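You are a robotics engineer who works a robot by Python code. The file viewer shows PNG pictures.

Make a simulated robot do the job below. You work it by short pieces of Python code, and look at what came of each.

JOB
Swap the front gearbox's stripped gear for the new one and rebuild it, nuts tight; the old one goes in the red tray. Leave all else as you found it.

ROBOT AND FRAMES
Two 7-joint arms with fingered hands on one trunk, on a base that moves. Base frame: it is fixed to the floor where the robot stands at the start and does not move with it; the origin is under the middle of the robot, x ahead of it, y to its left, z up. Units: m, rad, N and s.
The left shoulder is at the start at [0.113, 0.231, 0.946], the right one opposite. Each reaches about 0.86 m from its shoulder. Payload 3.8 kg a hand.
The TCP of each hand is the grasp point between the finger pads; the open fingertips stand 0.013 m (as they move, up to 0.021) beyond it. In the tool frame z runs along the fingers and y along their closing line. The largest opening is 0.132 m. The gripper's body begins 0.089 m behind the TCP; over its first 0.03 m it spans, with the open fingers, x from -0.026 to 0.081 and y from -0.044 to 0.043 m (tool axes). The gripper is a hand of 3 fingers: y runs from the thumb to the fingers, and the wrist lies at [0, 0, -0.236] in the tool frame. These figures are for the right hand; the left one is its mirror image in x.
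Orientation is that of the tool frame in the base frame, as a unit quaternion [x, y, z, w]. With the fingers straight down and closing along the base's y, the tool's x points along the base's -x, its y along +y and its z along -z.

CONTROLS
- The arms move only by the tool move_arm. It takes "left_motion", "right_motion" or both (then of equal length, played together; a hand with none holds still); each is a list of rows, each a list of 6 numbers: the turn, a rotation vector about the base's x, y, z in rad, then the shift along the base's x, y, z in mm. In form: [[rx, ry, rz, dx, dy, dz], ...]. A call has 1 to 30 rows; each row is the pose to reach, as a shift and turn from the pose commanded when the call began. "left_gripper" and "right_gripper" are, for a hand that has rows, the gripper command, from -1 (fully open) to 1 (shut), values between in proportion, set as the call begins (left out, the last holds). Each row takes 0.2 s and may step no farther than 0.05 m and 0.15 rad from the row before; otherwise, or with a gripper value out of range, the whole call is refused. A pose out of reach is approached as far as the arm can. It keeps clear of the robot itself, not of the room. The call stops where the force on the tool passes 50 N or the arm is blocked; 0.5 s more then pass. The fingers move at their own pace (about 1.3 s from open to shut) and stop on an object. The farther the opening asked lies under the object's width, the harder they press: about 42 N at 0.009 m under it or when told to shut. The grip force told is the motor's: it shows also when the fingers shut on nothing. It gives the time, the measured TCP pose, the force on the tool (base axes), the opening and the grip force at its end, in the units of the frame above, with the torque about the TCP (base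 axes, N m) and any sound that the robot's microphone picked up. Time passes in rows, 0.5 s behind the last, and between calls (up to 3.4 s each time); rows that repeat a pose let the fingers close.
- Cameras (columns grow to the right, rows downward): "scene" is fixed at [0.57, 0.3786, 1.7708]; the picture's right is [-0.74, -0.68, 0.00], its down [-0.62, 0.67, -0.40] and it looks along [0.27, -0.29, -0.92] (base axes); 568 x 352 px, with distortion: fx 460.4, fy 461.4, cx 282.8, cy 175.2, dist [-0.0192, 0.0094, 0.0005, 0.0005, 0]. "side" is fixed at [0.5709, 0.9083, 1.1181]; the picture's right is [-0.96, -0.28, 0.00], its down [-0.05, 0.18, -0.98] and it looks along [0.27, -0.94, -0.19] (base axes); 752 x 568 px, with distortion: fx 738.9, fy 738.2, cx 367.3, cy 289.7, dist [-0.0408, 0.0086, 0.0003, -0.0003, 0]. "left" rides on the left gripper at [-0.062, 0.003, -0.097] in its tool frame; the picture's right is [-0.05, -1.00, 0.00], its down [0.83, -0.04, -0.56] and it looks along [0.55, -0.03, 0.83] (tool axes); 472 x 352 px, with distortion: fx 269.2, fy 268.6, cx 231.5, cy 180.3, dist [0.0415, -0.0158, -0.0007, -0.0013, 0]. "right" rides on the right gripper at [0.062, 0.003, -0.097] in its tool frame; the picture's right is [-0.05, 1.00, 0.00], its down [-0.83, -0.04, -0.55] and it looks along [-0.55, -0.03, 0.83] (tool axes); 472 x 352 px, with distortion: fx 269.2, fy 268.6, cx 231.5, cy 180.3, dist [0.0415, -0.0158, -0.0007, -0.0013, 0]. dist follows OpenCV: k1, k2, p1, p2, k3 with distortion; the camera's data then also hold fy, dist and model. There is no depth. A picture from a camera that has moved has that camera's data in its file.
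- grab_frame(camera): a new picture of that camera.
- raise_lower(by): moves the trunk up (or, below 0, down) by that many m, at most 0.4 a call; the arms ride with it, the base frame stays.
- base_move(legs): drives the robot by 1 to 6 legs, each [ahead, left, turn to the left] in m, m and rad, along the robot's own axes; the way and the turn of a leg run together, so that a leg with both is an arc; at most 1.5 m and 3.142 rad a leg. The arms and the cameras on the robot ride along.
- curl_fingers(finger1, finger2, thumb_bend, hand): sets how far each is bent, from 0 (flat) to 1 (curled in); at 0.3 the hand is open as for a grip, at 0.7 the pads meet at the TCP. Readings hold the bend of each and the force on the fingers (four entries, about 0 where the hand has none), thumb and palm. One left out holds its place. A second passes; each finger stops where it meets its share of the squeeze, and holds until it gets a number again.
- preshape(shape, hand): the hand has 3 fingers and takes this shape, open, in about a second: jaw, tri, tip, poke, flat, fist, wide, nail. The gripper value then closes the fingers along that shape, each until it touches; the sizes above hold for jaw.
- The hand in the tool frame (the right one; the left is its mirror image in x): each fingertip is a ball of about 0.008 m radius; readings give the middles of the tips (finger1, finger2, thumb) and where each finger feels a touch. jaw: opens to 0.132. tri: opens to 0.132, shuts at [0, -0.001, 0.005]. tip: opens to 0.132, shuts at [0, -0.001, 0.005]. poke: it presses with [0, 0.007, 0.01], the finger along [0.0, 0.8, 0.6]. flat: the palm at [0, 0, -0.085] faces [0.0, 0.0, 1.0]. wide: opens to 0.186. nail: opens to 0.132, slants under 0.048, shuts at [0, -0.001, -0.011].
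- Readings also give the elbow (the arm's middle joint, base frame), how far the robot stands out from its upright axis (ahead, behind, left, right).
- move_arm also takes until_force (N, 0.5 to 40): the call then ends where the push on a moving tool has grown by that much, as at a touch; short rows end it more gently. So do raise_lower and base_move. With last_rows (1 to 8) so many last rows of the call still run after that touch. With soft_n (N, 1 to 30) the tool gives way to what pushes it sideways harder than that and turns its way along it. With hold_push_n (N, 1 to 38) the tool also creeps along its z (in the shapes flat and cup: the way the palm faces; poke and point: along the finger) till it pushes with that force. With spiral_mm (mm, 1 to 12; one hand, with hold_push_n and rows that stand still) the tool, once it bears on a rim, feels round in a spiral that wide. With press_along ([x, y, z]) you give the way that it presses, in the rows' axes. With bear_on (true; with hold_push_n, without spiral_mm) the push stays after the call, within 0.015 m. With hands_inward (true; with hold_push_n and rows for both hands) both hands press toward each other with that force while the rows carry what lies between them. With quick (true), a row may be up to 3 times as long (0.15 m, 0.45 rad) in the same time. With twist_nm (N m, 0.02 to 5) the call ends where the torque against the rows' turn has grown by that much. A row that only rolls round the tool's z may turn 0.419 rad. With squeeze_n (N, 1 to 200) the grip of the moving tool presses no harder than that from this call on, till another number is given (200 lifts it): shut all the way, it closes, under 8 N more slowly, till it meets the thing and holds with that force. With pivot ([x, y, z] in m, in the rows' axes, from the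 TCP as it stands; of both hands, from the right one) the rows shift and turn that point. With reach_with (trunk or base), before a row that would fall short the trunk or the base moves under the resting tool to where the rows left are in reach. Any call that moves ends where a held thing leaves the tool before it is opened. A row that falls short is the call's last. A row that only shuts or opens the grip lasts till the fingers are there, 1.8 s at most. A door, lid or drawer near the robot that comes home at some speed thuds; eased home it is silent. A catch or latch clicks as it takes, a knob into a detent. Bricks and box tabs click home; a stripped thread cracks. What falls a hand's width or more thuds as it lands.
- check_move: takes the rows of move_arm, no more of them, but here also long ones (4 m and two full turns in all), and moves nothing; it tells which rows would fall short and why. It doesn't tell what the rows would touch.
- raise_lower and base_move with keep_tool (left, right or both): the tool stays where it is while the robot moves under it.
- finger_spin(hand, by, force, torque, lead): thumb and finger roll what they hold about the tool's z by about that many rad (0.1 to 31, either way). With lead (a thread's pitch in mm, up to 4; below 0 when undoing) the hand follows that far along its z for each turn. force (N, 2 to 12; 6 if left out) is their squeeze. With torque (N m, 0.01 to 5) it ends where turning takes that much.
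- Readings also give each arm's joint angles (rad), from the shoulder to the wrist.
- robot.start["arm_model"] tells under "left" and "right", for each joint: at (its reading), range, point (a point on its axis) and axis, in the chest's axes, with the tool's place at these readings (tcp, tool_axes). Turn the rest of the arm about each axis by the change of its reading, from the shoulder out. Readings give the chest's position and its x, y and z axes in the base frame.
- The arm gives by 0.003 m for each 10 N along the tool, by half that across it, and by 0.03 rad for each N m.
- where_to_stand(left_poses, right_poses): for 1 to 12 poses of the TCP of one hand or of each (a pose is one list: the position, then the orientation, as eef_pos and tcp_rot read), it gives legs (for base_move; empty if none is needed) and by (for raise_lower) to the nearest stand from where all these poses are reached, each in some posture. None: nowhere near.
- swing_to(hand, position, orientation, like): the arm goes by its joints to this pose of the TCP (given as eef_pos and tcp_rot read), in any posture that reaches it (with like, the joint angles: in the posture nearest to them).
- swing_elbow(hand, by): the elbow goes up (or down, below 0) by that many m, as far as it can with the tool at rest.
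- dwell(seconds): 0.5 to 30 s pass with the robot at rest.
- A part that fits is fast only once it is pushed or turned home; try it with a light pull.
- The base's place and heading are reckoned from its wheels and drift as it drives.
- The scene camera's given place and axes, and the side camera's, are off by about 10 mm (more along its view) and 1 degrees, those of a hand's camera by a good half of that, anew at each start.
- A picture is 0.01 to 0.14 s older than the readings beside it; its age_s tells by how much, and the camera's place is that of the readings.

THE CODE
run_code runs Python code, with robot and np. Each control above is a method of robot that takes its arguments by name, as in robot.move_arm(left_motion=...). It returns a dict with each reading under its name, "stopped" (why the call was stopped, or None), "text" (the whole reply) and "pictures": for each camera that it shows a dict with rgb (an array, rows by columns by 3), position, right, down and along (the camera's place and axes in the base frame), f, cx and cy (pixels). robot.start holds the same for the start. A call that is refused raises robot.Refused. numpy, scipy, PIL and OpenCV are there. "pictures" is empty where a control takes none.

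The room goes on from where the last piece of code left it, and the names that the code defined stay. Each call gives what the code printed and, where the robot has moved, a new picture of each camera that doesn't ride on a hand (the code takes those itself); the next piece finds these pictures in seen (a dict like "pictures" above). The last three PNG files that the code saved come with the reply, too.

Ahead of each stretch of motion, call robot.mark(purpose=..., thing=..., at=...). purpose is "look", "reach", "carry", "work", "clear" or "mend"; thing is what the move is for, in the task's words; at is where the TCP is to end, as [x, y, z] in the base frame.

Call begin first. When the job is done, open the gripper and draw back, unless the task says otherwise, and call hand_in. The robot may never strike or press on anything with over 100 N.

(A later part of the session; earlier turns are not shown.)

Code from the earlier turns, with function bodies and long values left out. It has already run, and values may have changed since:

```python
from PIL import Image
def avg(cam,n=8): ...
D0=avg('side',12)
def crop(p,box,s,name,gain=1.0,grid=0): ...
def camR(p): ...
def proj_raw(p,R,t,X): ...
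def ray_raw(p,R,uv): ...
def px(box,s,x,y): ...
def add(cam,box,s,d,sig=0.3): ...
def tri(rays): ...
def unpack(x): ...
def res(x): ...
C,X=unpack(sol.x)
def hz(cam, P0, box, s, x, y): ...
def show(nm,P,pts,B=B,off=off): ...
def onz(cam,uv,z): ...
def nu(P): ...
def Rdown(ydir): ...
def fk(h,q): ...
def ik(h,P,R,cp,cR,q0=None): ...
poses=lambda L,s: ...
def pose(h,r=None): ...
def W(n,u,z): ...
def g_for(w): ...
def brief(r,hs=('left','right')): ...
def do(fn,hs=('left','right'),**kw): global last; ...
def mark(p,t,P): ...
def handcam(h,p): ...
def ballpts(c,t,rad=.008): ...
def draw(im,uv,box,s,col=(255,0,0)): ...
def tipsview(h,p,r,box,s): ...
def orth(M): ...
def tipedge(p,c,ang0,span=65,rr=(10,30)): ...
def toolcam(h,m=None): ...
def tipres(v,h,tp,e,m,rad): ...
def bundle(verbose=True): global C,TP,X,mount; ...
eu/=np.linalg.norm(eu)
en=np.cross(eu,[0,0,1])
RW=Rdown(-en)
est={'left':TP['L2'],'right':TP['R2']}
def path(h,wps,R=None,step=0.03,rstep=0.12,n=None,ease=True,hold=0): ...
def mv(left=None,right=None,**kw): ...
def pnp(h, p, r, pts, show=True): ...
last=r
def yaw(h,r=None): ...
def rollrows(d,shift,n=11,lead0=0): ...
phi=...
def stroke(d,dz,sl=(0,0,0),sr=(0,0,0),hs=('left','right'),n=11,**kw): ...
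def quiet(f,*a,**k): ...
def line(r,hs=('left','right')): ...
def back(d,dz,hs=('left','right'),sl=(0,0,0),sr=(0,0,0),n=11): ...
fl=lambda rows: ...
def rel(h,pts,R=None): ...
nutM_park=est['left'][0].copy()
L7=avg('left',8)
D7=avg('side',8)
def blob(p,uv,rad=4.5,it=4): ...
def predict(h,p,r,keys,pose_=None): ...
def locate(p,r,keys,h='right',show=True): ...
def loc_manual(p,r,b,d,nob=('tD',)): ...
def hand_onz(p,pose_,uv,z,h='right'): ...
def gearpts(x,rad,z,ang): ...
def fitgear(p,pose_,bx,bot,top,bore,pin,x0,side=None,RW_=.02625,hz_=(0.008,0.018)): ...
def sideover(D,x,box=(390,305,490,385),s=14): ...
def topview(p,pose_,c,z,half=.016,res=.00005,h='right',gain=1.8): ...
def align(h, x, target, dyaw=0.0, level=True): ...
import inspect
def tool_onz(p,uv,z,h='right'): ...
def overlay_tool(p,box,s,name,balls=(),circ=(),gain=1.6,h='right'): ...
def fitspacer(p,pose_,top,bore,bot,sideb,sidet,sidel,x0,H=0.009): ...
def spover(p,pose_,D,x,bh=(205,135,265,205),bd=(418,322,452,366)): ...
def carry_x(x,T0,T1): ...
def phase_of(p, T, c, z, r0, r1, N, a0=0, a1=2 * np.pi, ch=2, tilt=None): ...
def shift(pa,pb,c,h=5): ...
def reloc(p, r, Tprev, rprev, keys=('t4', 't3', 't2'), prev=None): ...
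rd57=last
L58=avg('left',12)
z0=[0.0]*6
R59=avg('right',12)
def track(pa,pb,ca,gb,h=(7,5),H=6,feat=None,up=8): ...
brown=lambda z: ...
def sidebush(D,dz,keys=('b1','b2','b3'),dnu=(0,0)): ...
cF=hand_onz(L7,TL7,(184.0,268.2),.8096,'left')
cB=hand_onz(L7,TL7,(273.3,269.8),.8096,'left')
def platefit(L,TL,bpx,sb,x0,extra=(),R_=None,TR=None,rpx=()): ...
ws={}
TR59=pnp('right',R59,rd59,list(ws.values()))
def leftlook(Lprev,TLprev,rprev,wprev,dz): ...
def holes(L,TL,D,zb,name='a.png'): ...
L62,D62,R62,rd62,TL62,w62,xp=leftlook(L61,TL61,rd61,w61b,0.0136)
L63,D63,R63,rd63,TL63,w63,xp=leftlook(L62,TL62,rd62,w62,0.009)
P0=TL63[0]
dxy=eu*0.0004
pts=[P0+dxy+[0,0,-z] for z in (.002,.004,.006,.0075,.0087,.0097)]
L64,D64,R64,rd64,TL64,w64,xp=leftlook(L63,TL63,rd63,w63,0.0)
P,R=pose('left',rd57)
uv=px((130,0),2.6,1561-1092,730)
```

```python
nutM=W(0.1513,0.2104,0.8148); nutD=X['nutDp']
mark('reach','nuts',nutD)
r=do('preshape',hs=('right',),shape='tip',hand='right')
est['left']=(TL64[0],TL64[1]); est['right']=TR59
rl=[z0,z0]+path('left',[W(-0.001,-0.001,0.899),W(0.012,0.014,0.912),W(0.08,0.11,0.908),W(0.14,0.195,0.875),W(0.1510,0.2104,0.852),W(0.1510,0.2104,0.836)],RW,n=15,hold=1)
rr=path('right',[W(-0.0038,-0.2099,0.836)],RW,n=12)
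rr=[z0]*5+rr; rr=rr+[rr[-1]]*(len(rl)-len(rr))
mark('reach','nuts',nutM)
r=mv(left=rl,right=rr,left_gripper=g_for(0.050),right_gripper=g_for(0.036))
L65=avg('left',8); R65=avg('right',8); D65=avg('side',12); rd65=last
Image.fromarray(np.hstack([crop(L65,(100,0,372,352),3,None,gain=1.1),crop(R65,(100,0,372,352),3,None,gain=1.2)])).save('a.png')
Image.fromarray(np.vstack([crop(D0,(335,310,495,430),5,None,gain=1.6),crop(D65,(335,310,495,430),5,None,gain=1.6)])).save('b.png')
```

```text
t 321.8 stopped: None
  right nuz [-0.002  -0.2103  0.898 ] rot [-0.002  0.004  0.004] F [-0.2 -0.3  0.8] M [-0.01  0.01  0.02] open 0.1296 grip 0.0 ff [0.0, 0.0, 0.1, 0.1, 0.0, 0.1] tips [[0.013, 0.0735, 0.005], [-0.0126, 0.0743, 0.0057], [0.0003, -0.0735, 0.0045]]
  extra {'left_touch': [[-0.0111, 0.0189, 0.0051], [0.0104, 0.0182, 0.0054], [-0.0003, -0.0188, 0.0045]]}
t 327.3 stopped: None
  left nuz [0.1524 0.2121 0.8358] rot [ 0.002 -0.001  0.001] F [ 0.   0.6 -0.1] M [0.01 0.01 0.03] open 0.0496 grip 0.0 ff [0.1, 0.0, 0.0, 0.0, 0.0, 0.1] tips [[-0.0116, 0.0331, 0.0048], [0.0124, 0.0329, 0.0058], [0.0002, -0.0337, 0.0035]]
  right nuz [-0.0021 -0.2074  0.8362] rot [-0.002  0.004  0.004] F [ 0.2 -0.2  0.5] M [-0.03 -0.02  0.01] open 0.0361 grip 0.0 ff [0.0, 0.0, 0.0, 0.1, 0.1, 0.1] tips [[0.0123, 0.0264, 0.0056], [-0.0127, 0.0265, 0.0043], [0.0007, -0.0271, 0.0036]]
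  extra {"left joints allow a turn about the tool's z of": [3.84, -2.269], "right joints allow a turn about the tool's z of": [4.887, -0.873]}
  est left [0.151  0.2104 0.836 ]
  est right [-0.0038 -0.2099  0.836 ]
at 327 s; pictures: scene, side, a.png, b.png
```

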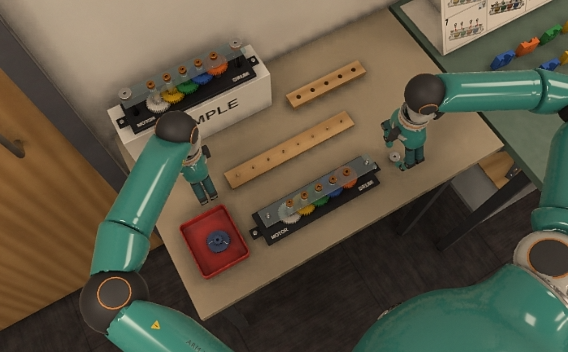

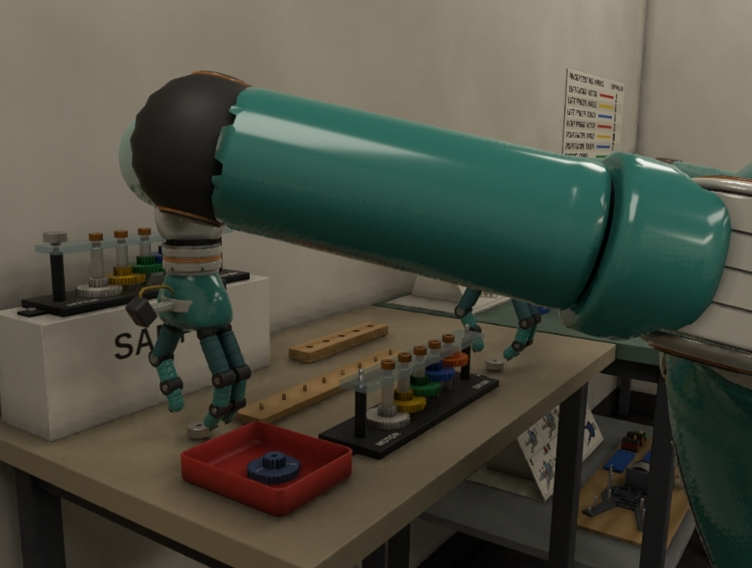

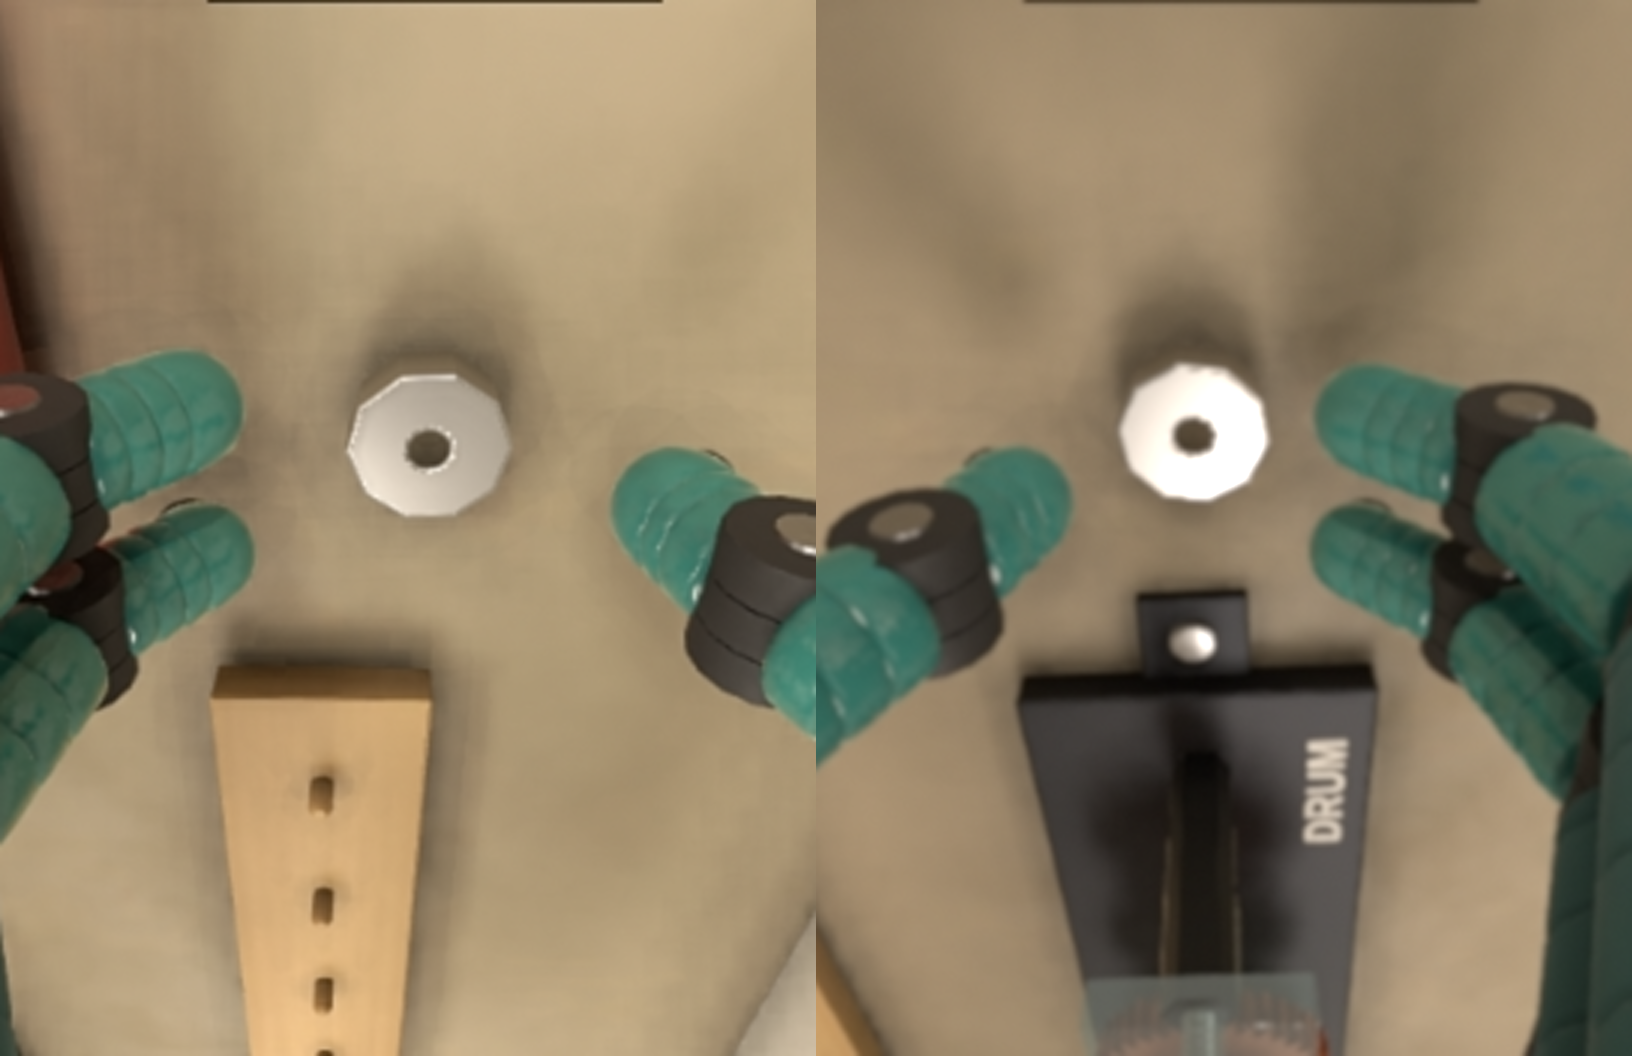

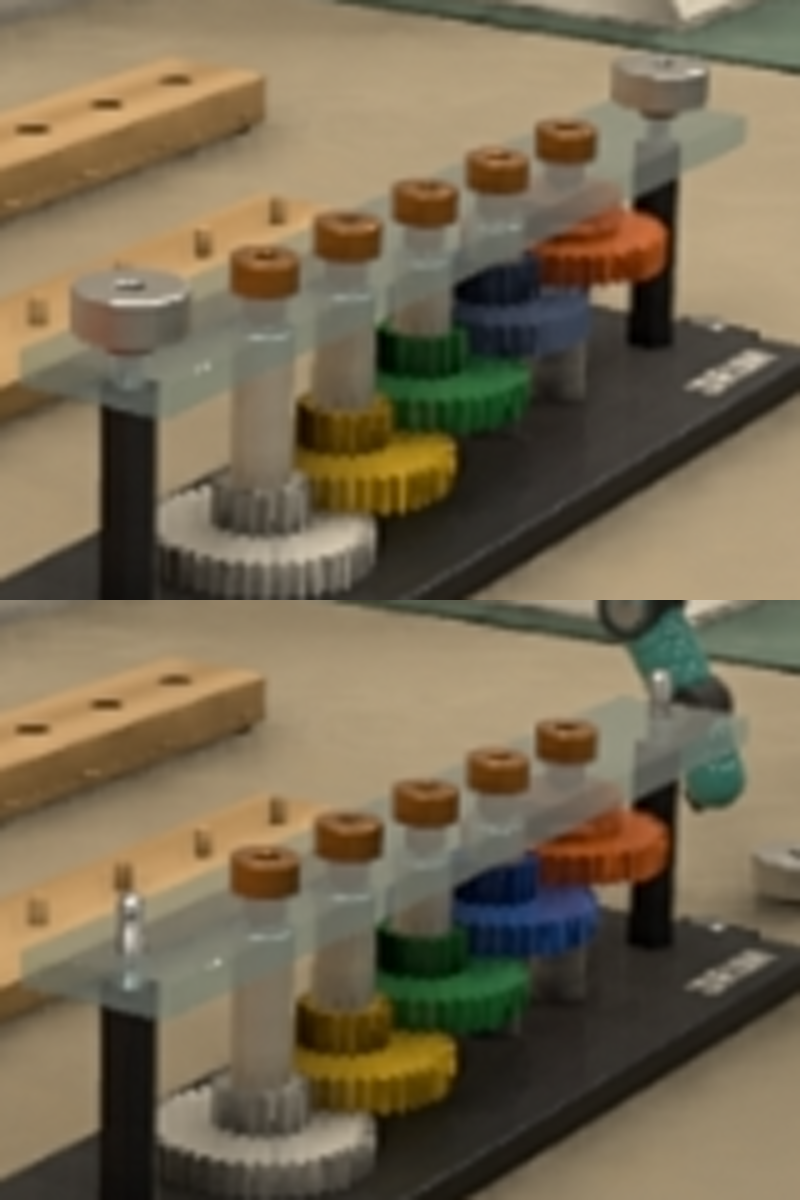

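```python
pl=pose('left',rd65); pr=pose('right',rd65)
cl=hand_onz(L65,pl,px((100,0),3,429,448),.8148,'left'); cr=hand_onz(R65,pr,px((100,0),3,378,435),.8148)
print(nu(cl),nu(cr))
TR65=pnp('right',R65,rd65,[(nutD,px((100,0),3,378,435)),(X['sD'],px((100,0),3,377,643)),(cB,px((100,0),3,203,703)),(cF,px((100,0),3,561,690))])
TL65=pnp('left',L65,rd65,[(nutM,px((100,0),3,429,448)),(X['p1'],px((100,0),3,321,808)),(X['p2'],px((100,0),3,322,919)),(X['p3'],px((100,0),3,323,1008))])
est['left']=TL65; est['right']=TR65
tl=nutM+en*0.0002+[0,0,.0020]; tr=nutD+en*0.0002+[0,0,.0020]
def down(h,t,zs):
    P0=est[h][0]; return rel(h,[np.r_[t[:2] if k else (P0[:2]*.3+t[:2]*.7),P0[2]+(t[2]-P0[2])*a] for k,a in enumerate(zs)],RW)
zs=(.12,.35,.6,.8,.93,1,1)
mark('reach','nuts',tr)
r=mv(left=down('left',tl,zs),right=down('right',tr,zs),left_gripper=g_for(.032),right_gripper=g_for(.032))
L66=avg('left',8); R66=avg('right',8); D66=avg('side',8); rd66=last
Image.fromarray(np.hstack([crop(L66,(160,100,310,230),5,None,gain=1.1),crop(R66,(160,100,310,230),5,None,gain=1.2)])).save('a.png')
Image.fromarray(np.hstack([crop(D66,(165,395,235,455),10,None,gain=1.6),crop(D66,(460,325,530,385),10,None,gain=1.6)])).save('b.png')
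```

```text
[0.1529 0.2114 0.8148] [-0.0019 -0.2091  0.8148]
right pnp [-0.0034 -0.2092  0.8373] [-0.0035  0.0042  0.003 ] res px [ 0.1  0.8  0.4 -0.3 -1.1 -0.3  0.5 -0.4]
left pnp [0.1514 0.2088 0.8311] [ 0.0026 -0.0011  0.0058] res px [-0.5  0.2  0.2 -0.4  0.5 -0.1 -0.1  0.1]
t 328.9 stopped: None
  left nuz [0.151  0.2135 0.8196] rot [ 0.002 -0.001 -0.006] F [ 0.9 -0.7  0. ] M [-0.03  0.01  0.02] open 0.0331 grip 0.1 ff [0.1, 0.0, 0.0, 0.0, 0.0, 0.0] tips [[-0.0115, 0.0231, 0.0053], [0.012, 0.0241, 0.0045], [-0.0002, -0.0255, 0.0041]]
  right nuz [-0.0013 -0.2086  0.8157] rot [-0.    -0.007 -0.006] F [0.6 0.4 1.5] M [-0.05 -0.01  0.  ] open 0.0319 grip 0.1 ff [0.4, 0.0, 0.0, 0.0, 0.1, 0.1] tips [[0.0115, 0.0238, 0.0063], [-0.0116, 0.0234, 0.0046], [0.0006, -0.0249, 0.0037]]
  extra {'right_touch': [[0.0131, 0.0234, 0.0155], None, None], "left joints allow a turn about the tool's z of": [3.665, -2.269], "right joints allow a turn about the tool's z of": [4.887, -0.873]}
  est from reading
  est left [0.151  0.2135 0.8196]
  est right [-0.0031 -0.2099  0.8168]
at 329 s; pictures: scene, side, a.png, b.png
```

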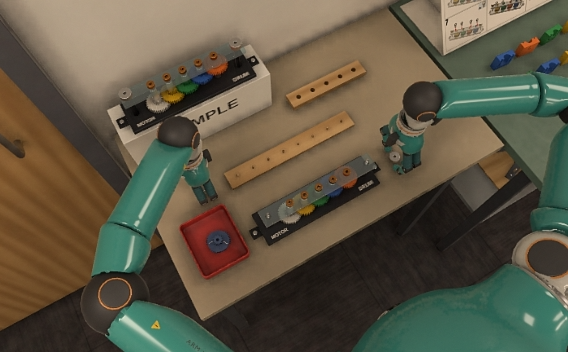

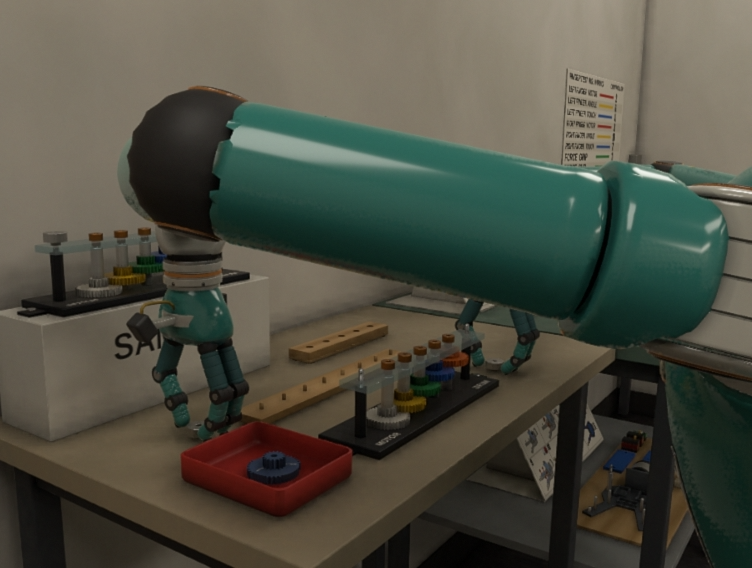

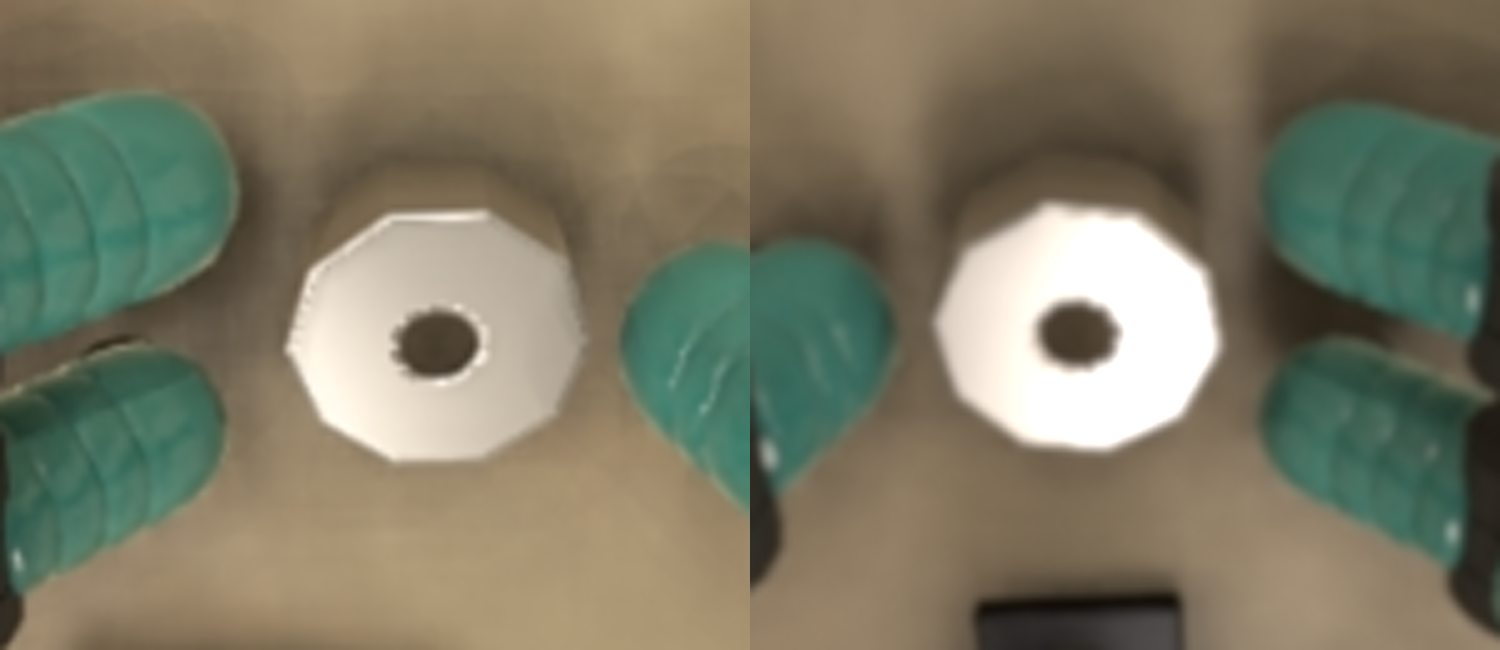

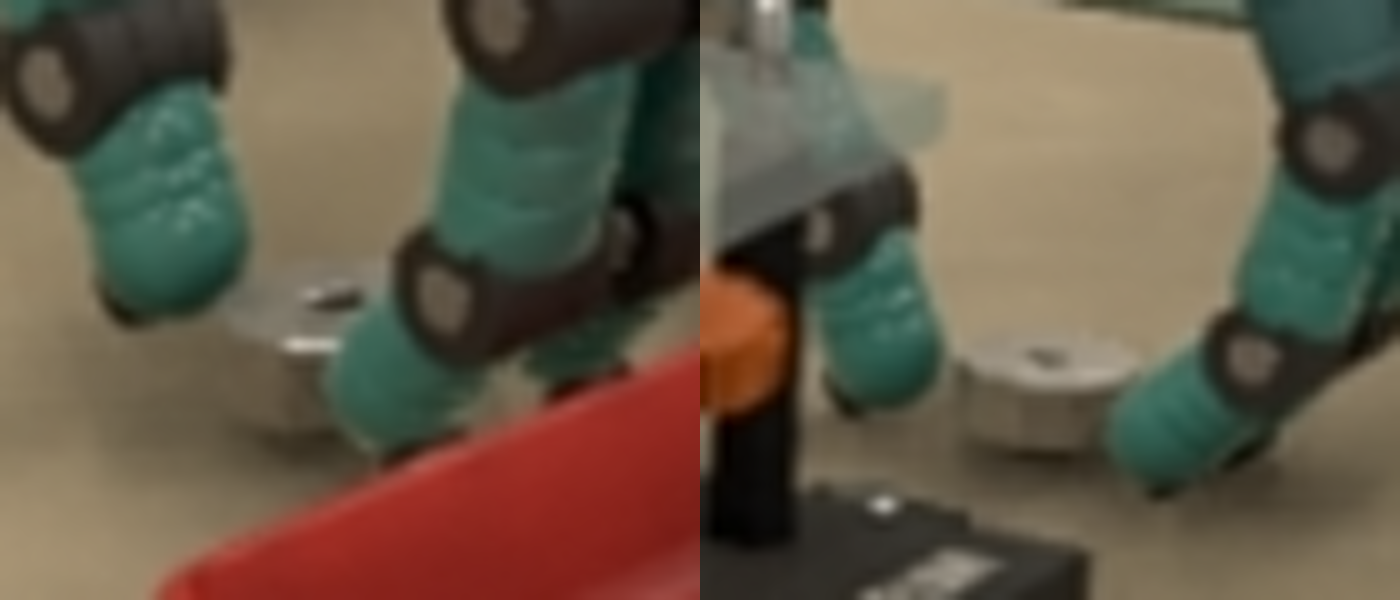

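```python
bn=((160,100),5)
for h,p,c,l,r_ in (('left',L66,(437,343),(287,346),(586,340)),('right',R66,(328,333),(186,323),(471,342))):
    for z in (0,.002,.004,.006):
        a=tool_onz(p,px(*bn,*l),z,h); e=tool_onz(p,px(*bn,*r_),z,h)
        print(h,z,(tool_onz(p,px(*bn,*c),z,h)*1000).round(1),round(np.linalg.norm(a-e)*500,2))
for h,p,c,l,r_ in (('left',L65,(429,448),(347,448),(512,446)),('right',R65,(378,435),(303,430),(454,438))):
    z=pose(h,rd65)[0][2]-.8148
    a=tool_onz(p,px((100,0),3,*l),z,h); e=tool_onz(p,px((100,0),3,*r_),z,h); print(h,round(z,4),round(np.linalg.norm(a-e)*500,2))
print(mount)
Image.fromarray(overlay_tool(L66,(160,100,310,230),6,None,balls=[(t,.008) for t in rd66['left_fingertips']],h='left',gain=1.1)).save('a.png')
print([ (k,nu(pose('left',globals()[k])[0])) for k in ('rd4',)], 'L4' in globals())
```

```text
left 0 [-1.7 -1.1  0. ] 11.83
left 0.002 [-0.5 -1.3  2. ] 12.09
left 0.004 [ 0.7 -1.5  4. ] 12.35
left 0.006 [ 2.  -1.7  6. ] 12.62
right 0 [ 1.9 -0.1  0. ] 12.43
right 0.002 [ 0.7 -0.2  2. ] 12.68
right 0.004 [-0.5 -0.3  4. ] 12.92
right 0.006 [-1.7 -0.4  6. ] 13.17
left 0.021 12.78
right 0.0214 12.62
{'left': array([-0.0111,  0.005 ,  0.0086, -0.0057, -0.    ,  0.0076]), 'right': array([-0.0053,  0.0027, -0.003 ,  0.0025,  0.0018, -0.0032])}
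[('rd4', array([0.0005, 0.1211, 0.8931]))] True
at 329 s; pictures: a.png
```

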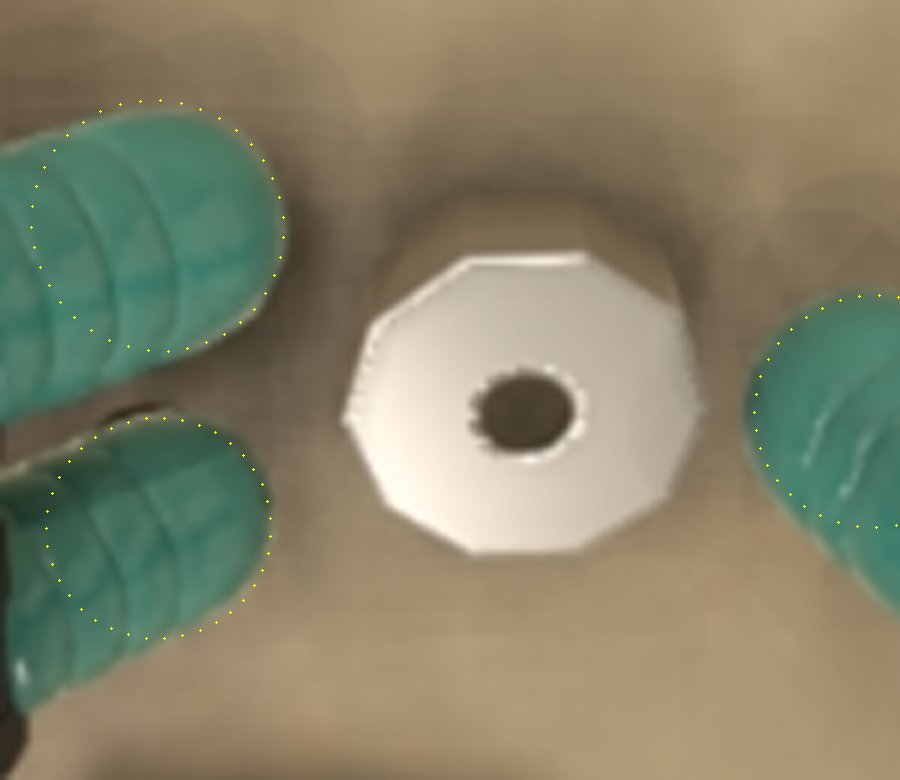

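```python
dl=en*0.0016-eu*0.0015+np.array([0,0,-0.0032]); dr=-eu*0.0011+np.array([0,0,0.0009])
est['left']=(pose('left')[0],RW); est['right']=(pose('right')[0],RW)
mark('reach','nuts',est['right'][0]+dr)
r=mv(left=fl([np.r_[0,0,0,1000*dl]]*7),right=fl([np.r_[0,0,0,1000*dr]]*7),left_gripper=1.0,right_gripper=1.0,squeeze_n=7)
L67=avg('left',12); R67=avg('right',12); D67=avg('side',8); rd67=last
Image.fromarray(np.hstack([crop(L67,(160,100,310,230),5,None,gain=1.1),crop(R67,(160,100,310,230),5,None,gain=1.2)])).save('a.png')
Image.fromarray(np.hstack([crop(D67,(165,395,235,455),10,None,gain=1.6),crop(D67,(460,325,530,385),10,None,gain=1.6)])).save('b.png')
```

```text
t 330.4 stopped: None
  left nuz [0.1527 0.2105 0.815 ] rot [ 0.002 -0.001 -0.006] F [ 0.6 -0.4 -0.1] M [-0.01 -0.   -0.01] open 0.0187 grip 6.9 ff [2.7, 2.8, 0.0, 0.1, 5.4, 0.0] tips [[-0.0119, 0.0166, 0.0054], [0.0118, 0.0179, 0.0045], [0.0006, -0.0171, 0.0038]]
  right nuz [-0.0023 -0.2109  0.8151] rot [-0.    -0.007 -0.003] F [-0.9 -0.6 -0.2] M [0.02 0.02 0.01] open 0.0166 grip 5.2 ff [3.1, 2.2, 0.1, 0.0, 5.3, 0.0] tips [[0.0115, 0.0165, 0.0065], [-0.0119, 0.0158, 0.0047], [-0.0001, -0.0177, 0.0051]]
  extra {'left_mean force': [-0.14, -0.19, 0.37], 'left_touch': [[-0.0078, 0.0109, 0.0047], [0.0073, 0.0129, 0.0048], [0.0004, -0.0104, 0.0035]], 'right_mean force': [-0.26, 0.07, 0.36], 'right_touch': [[0.0075, 0.0106, 0.0048], [-0.0065, 0.0108, 0.005], [-0.0015, -0.0113, 0.0034]], "left joints allow a turn about the tool's z of": [3.665, -2.269], "right joints allow a turn about the tool's z of": [4.887, -0.873]}
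  est left [0.1526 0.212  0.8164]
  est right [-0.0013 -0.2097  0.8166]
at 330 s; pictures: scene, side, a.png, b.png
```

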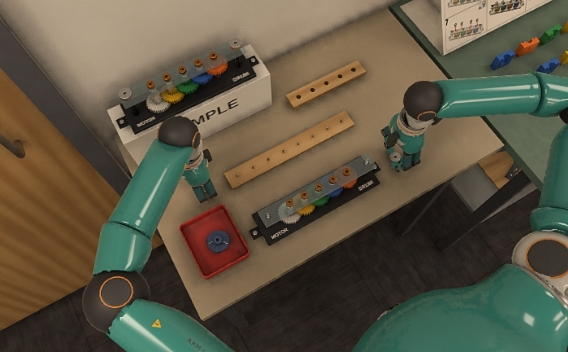

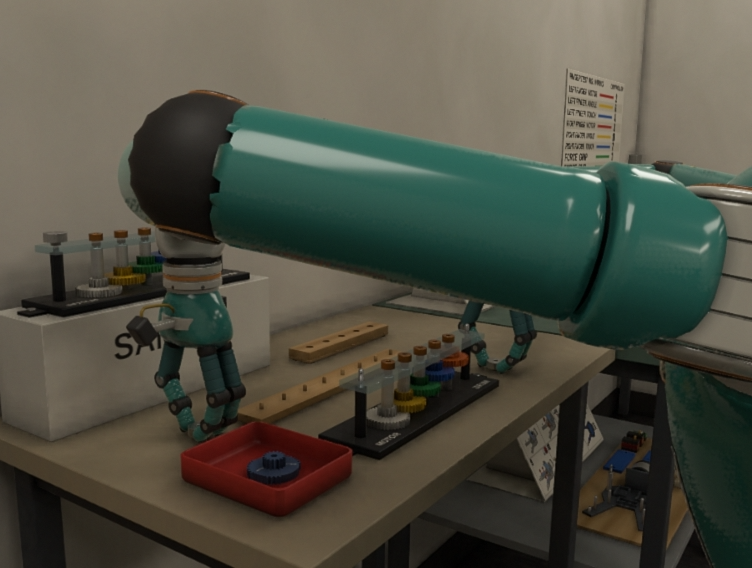

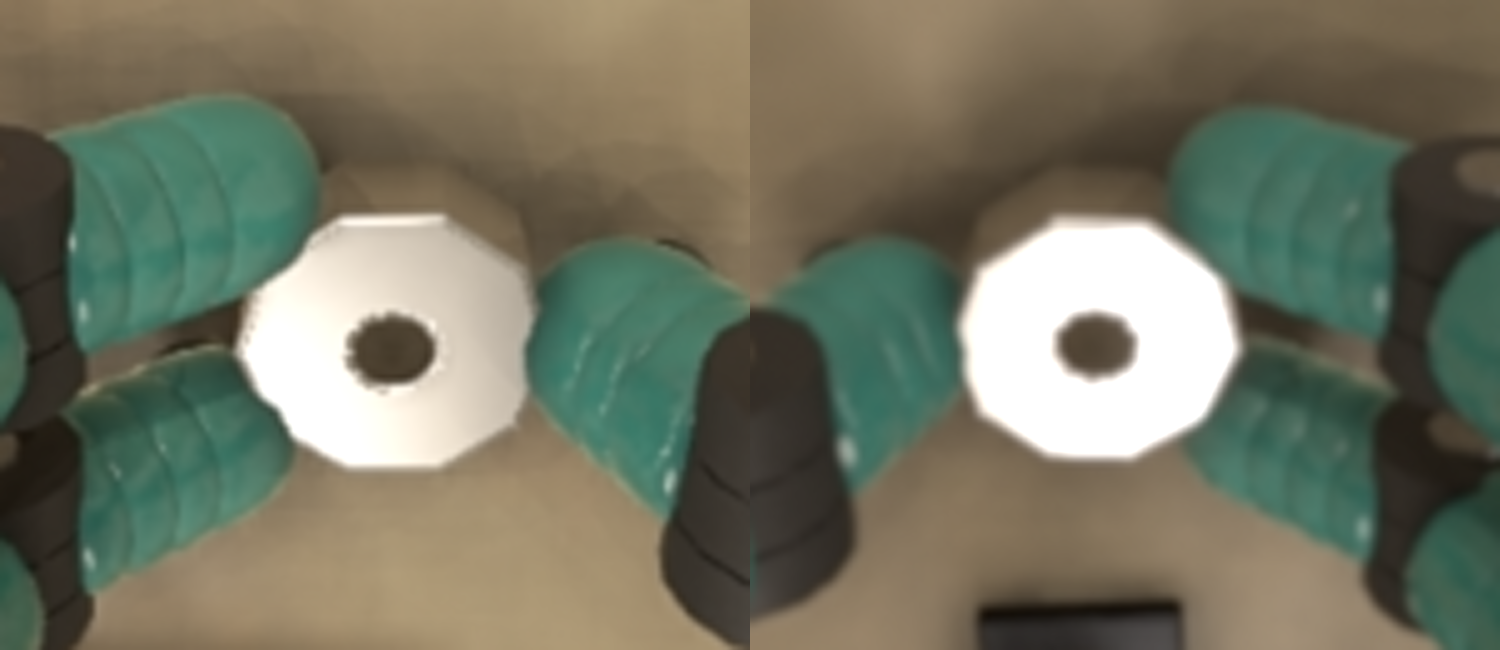

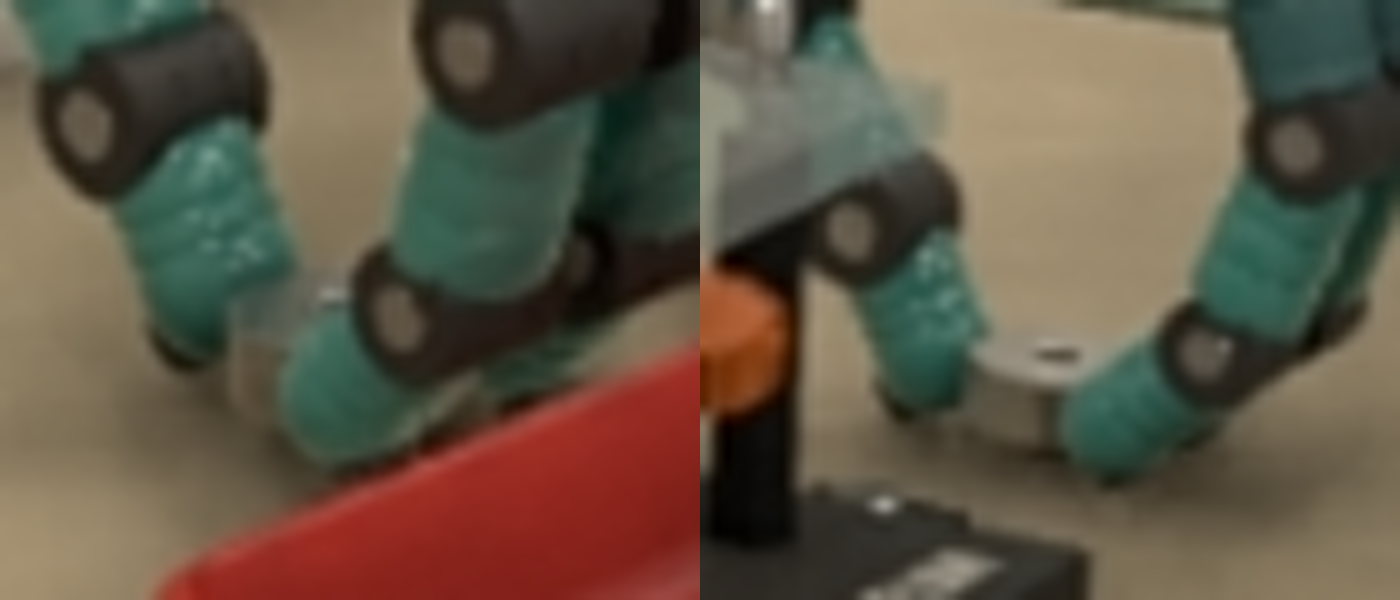

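```python
est['left']=(pose('left')[0]*0.5+est['left'][0]*.5,RW); est['right']=(pose('right')[0]*0.5+est['right'][0]*.5,RW)
tl=W(0.001,0.122,0.9055); tr=W(0.001,-0.122,0.9055)
mark('carry','nuts',tl)
rl=path('left',[W(0.151,0.209,0.85),W(0.10,0.18,0.897),W(0.02,0.133,0.915),W(0.002,0.123,0.912),tl],RW,n=13,hold=1)
rr=path('right',[W(-0.002,-0.208,0.86),W(-0.001,-0.185,0.903),W(0.001,-0.135,0.915),W(0.001,-0.123,0.912),tr],RW,n=13,hold=1)
r=mv(left=rl,right=rr)
L68=avg('left',12); R68=avg('right',12); D68=avg('side',12); rd68=last
Image.fromarray(np.hstack([crop(L68,(150,0,330,352),4,None,gain=1.1),crop(R68,(140,0,320,352),4,None,gain=1.2)])).save('a.png')
Image.fromarray(np.hstack([crop(D68,(335,335,385,390),15,None,gain=1.6,grid=10),crop(D68,(441,292,491,347),15,None,gain=1.6,grid=10)])).save('b.png')
```

```text
t 333.7 stopped: None
  left nuz [0.0006 0.1211 0.9077] rot [ 0.002 -0.001 -0.006] F [ 0.3  0.2 -0.2] M [-0.02 -0.04 -0.03] open 0.0187 grip 7.6 ff [2.9, 2.9, 0.0, 0.0, 5.6, 0.1] tips [[-0.0117, 0.0162, 0.0056], [0.0118, 0.0179, 0.0045], [0.0006, -0.0171, 0.0038]]
  right nuz [ 0.0004 -0.1214  0.9058] rot [-0.    -0.007 -0.003] F [ 0.2 -0.3 -0.1] M [0.01 0.   0.04] open 0.0167 grip 6.4 ff [3.5, 2.8, 0.0, 0.1, 6.2, 0.0] tips [[0.0115, 0.0165, 0.0065], [-0.0119, 0.0158, 0.0047], [-0.0001, -0.0177, 0.0051]]
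  extra {'left_touch': [[-0.0078, 0.011, 0.0049], [0.0077, 0.0126, 0.0058], [-0.0005, -0.0102, 0.0036]], 'right_touch': [[0.0079, 0.0112, 0.0052], [-0.0073, 0.012, 0.0054], [-0.0012, -0.011, 0.0035]], "left joints allow a turn about the tool's z of": [4.363, -1.745], "right joints allow a turn about the tool's z of": [4.887, -1.222]}
  est left [0.001  0.122  0.9055]
  est right [ 0.001  -0.122   0.9055]
at 334 s; pictures: scene, side, a.png, b.png
```

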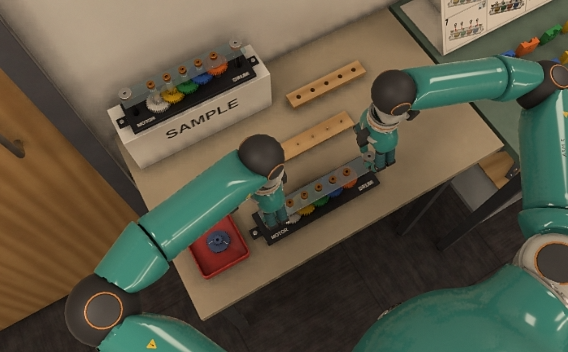

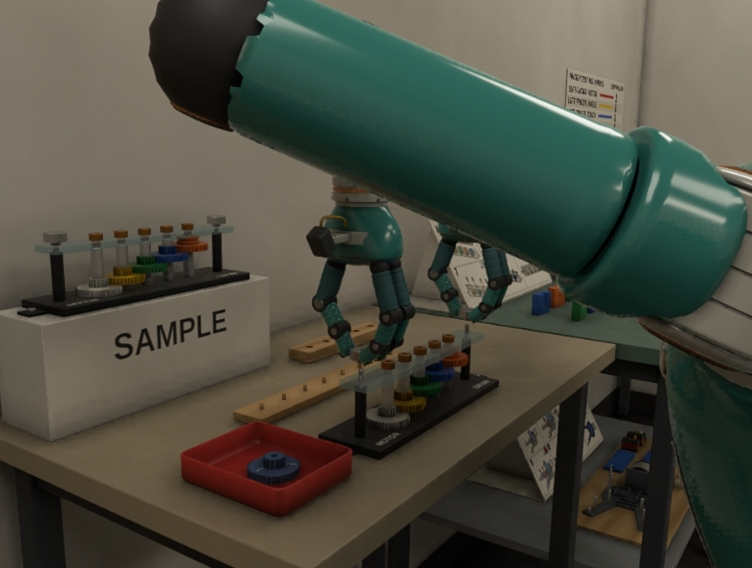

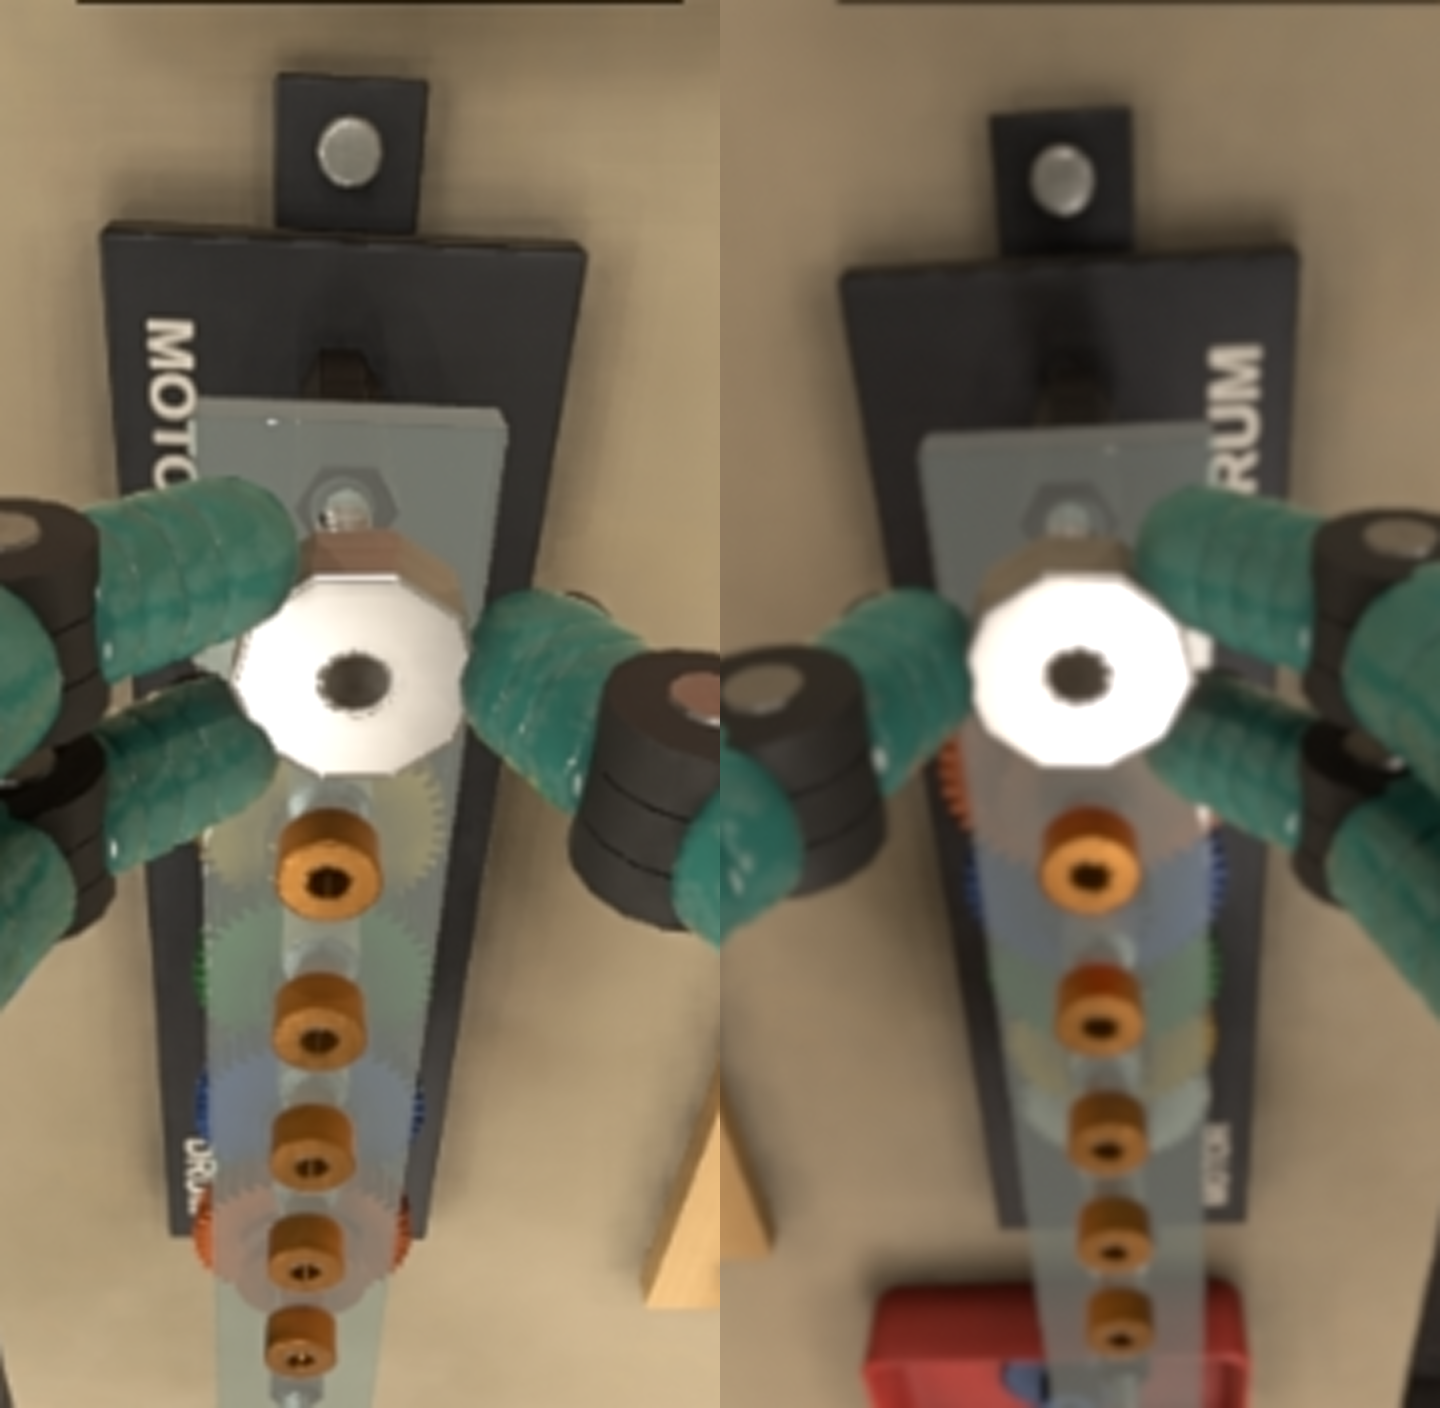

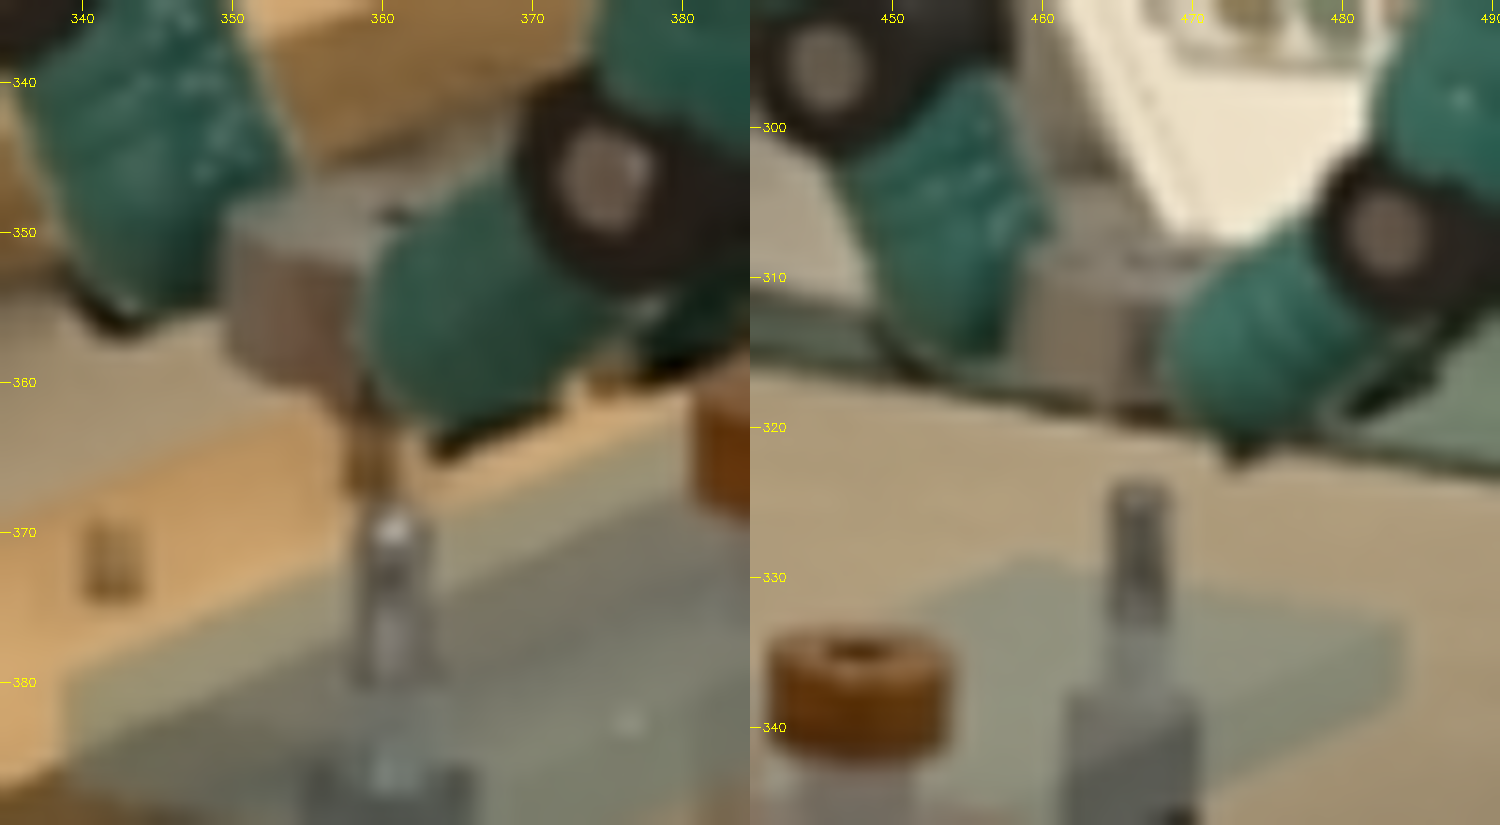

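```python
bq=((190,115),11)
crop(L68,(190,115,280,205),11,'a.png',gain=1.0,grid=10)
crop(R68,(190,115,280,205),11,'b.png',gain=1.0,grid=10)
crop(R67,(190,115,280,205),11,'c.png',gain=1.0,grid=10)
bL=((150,0),4); bR=((140,0),4)
TL68=pnp('left',L68,rd68,[(X['sM'],px(*bL,350,151)),(X['cFM'],px(*bL,100,237)),(X['cBM'],px(*bL,587,255)),(cF,px(*bL,170,1235)),(cB,px(*bL,425,1239)),(X['b1'],px(*bL,328,881)),(X['b2'],px(*bL,319,1040)),(X['b3'],px(*bL,311,1166)),(X['b4'],px(*bL,305,1271)),(X['b5'],px(*bL,300,1357))])
TR68=pnp('right',R68,rd68,[(X['sD'],px(*bR,342,180)),(cB,px(*bR,117,281)),(cF,px(*bR,581,257)),(X['cBM'],px(*bR,279,1227)),(X['cFM'],px(*bR,526,1221)),(X['b5'],px(*bR,371,876)),(X['b4'],px(*bR,379,1027)),(X['b3'],px(*bR,387,1149)),(X['b2'],px(*bR,394,1252)),(X['b1'],px(*bR,400,1338))])
```

```text
left pnp [0.0022 0.1217 0.9086] [ 0.0013  0.0045 -0.0031] res px [ 0.2  1.4 -0.3 -1.8 -1.1 -0.1 -0.1 -0.3 -0.3 -0.2  0.5  0.4  0.3 -0.2  0.4  0.   0.2 -0.1  0.1  0.5]
right pnp [ 0.0001 -0.1218  0.9062] [ 0.0025 -0.0026 -0.0029] res px [ 0.5  0.6 -0.1 -0.3  0.1 -0.4  0.7  0.1  0.3  0.1 -0.4  0.  -0.  -0.  -0.1  0.1 -0.2 -0.1 -0.3  0. ]
at 334 s; pictures: a.png, b.png, c.png
```

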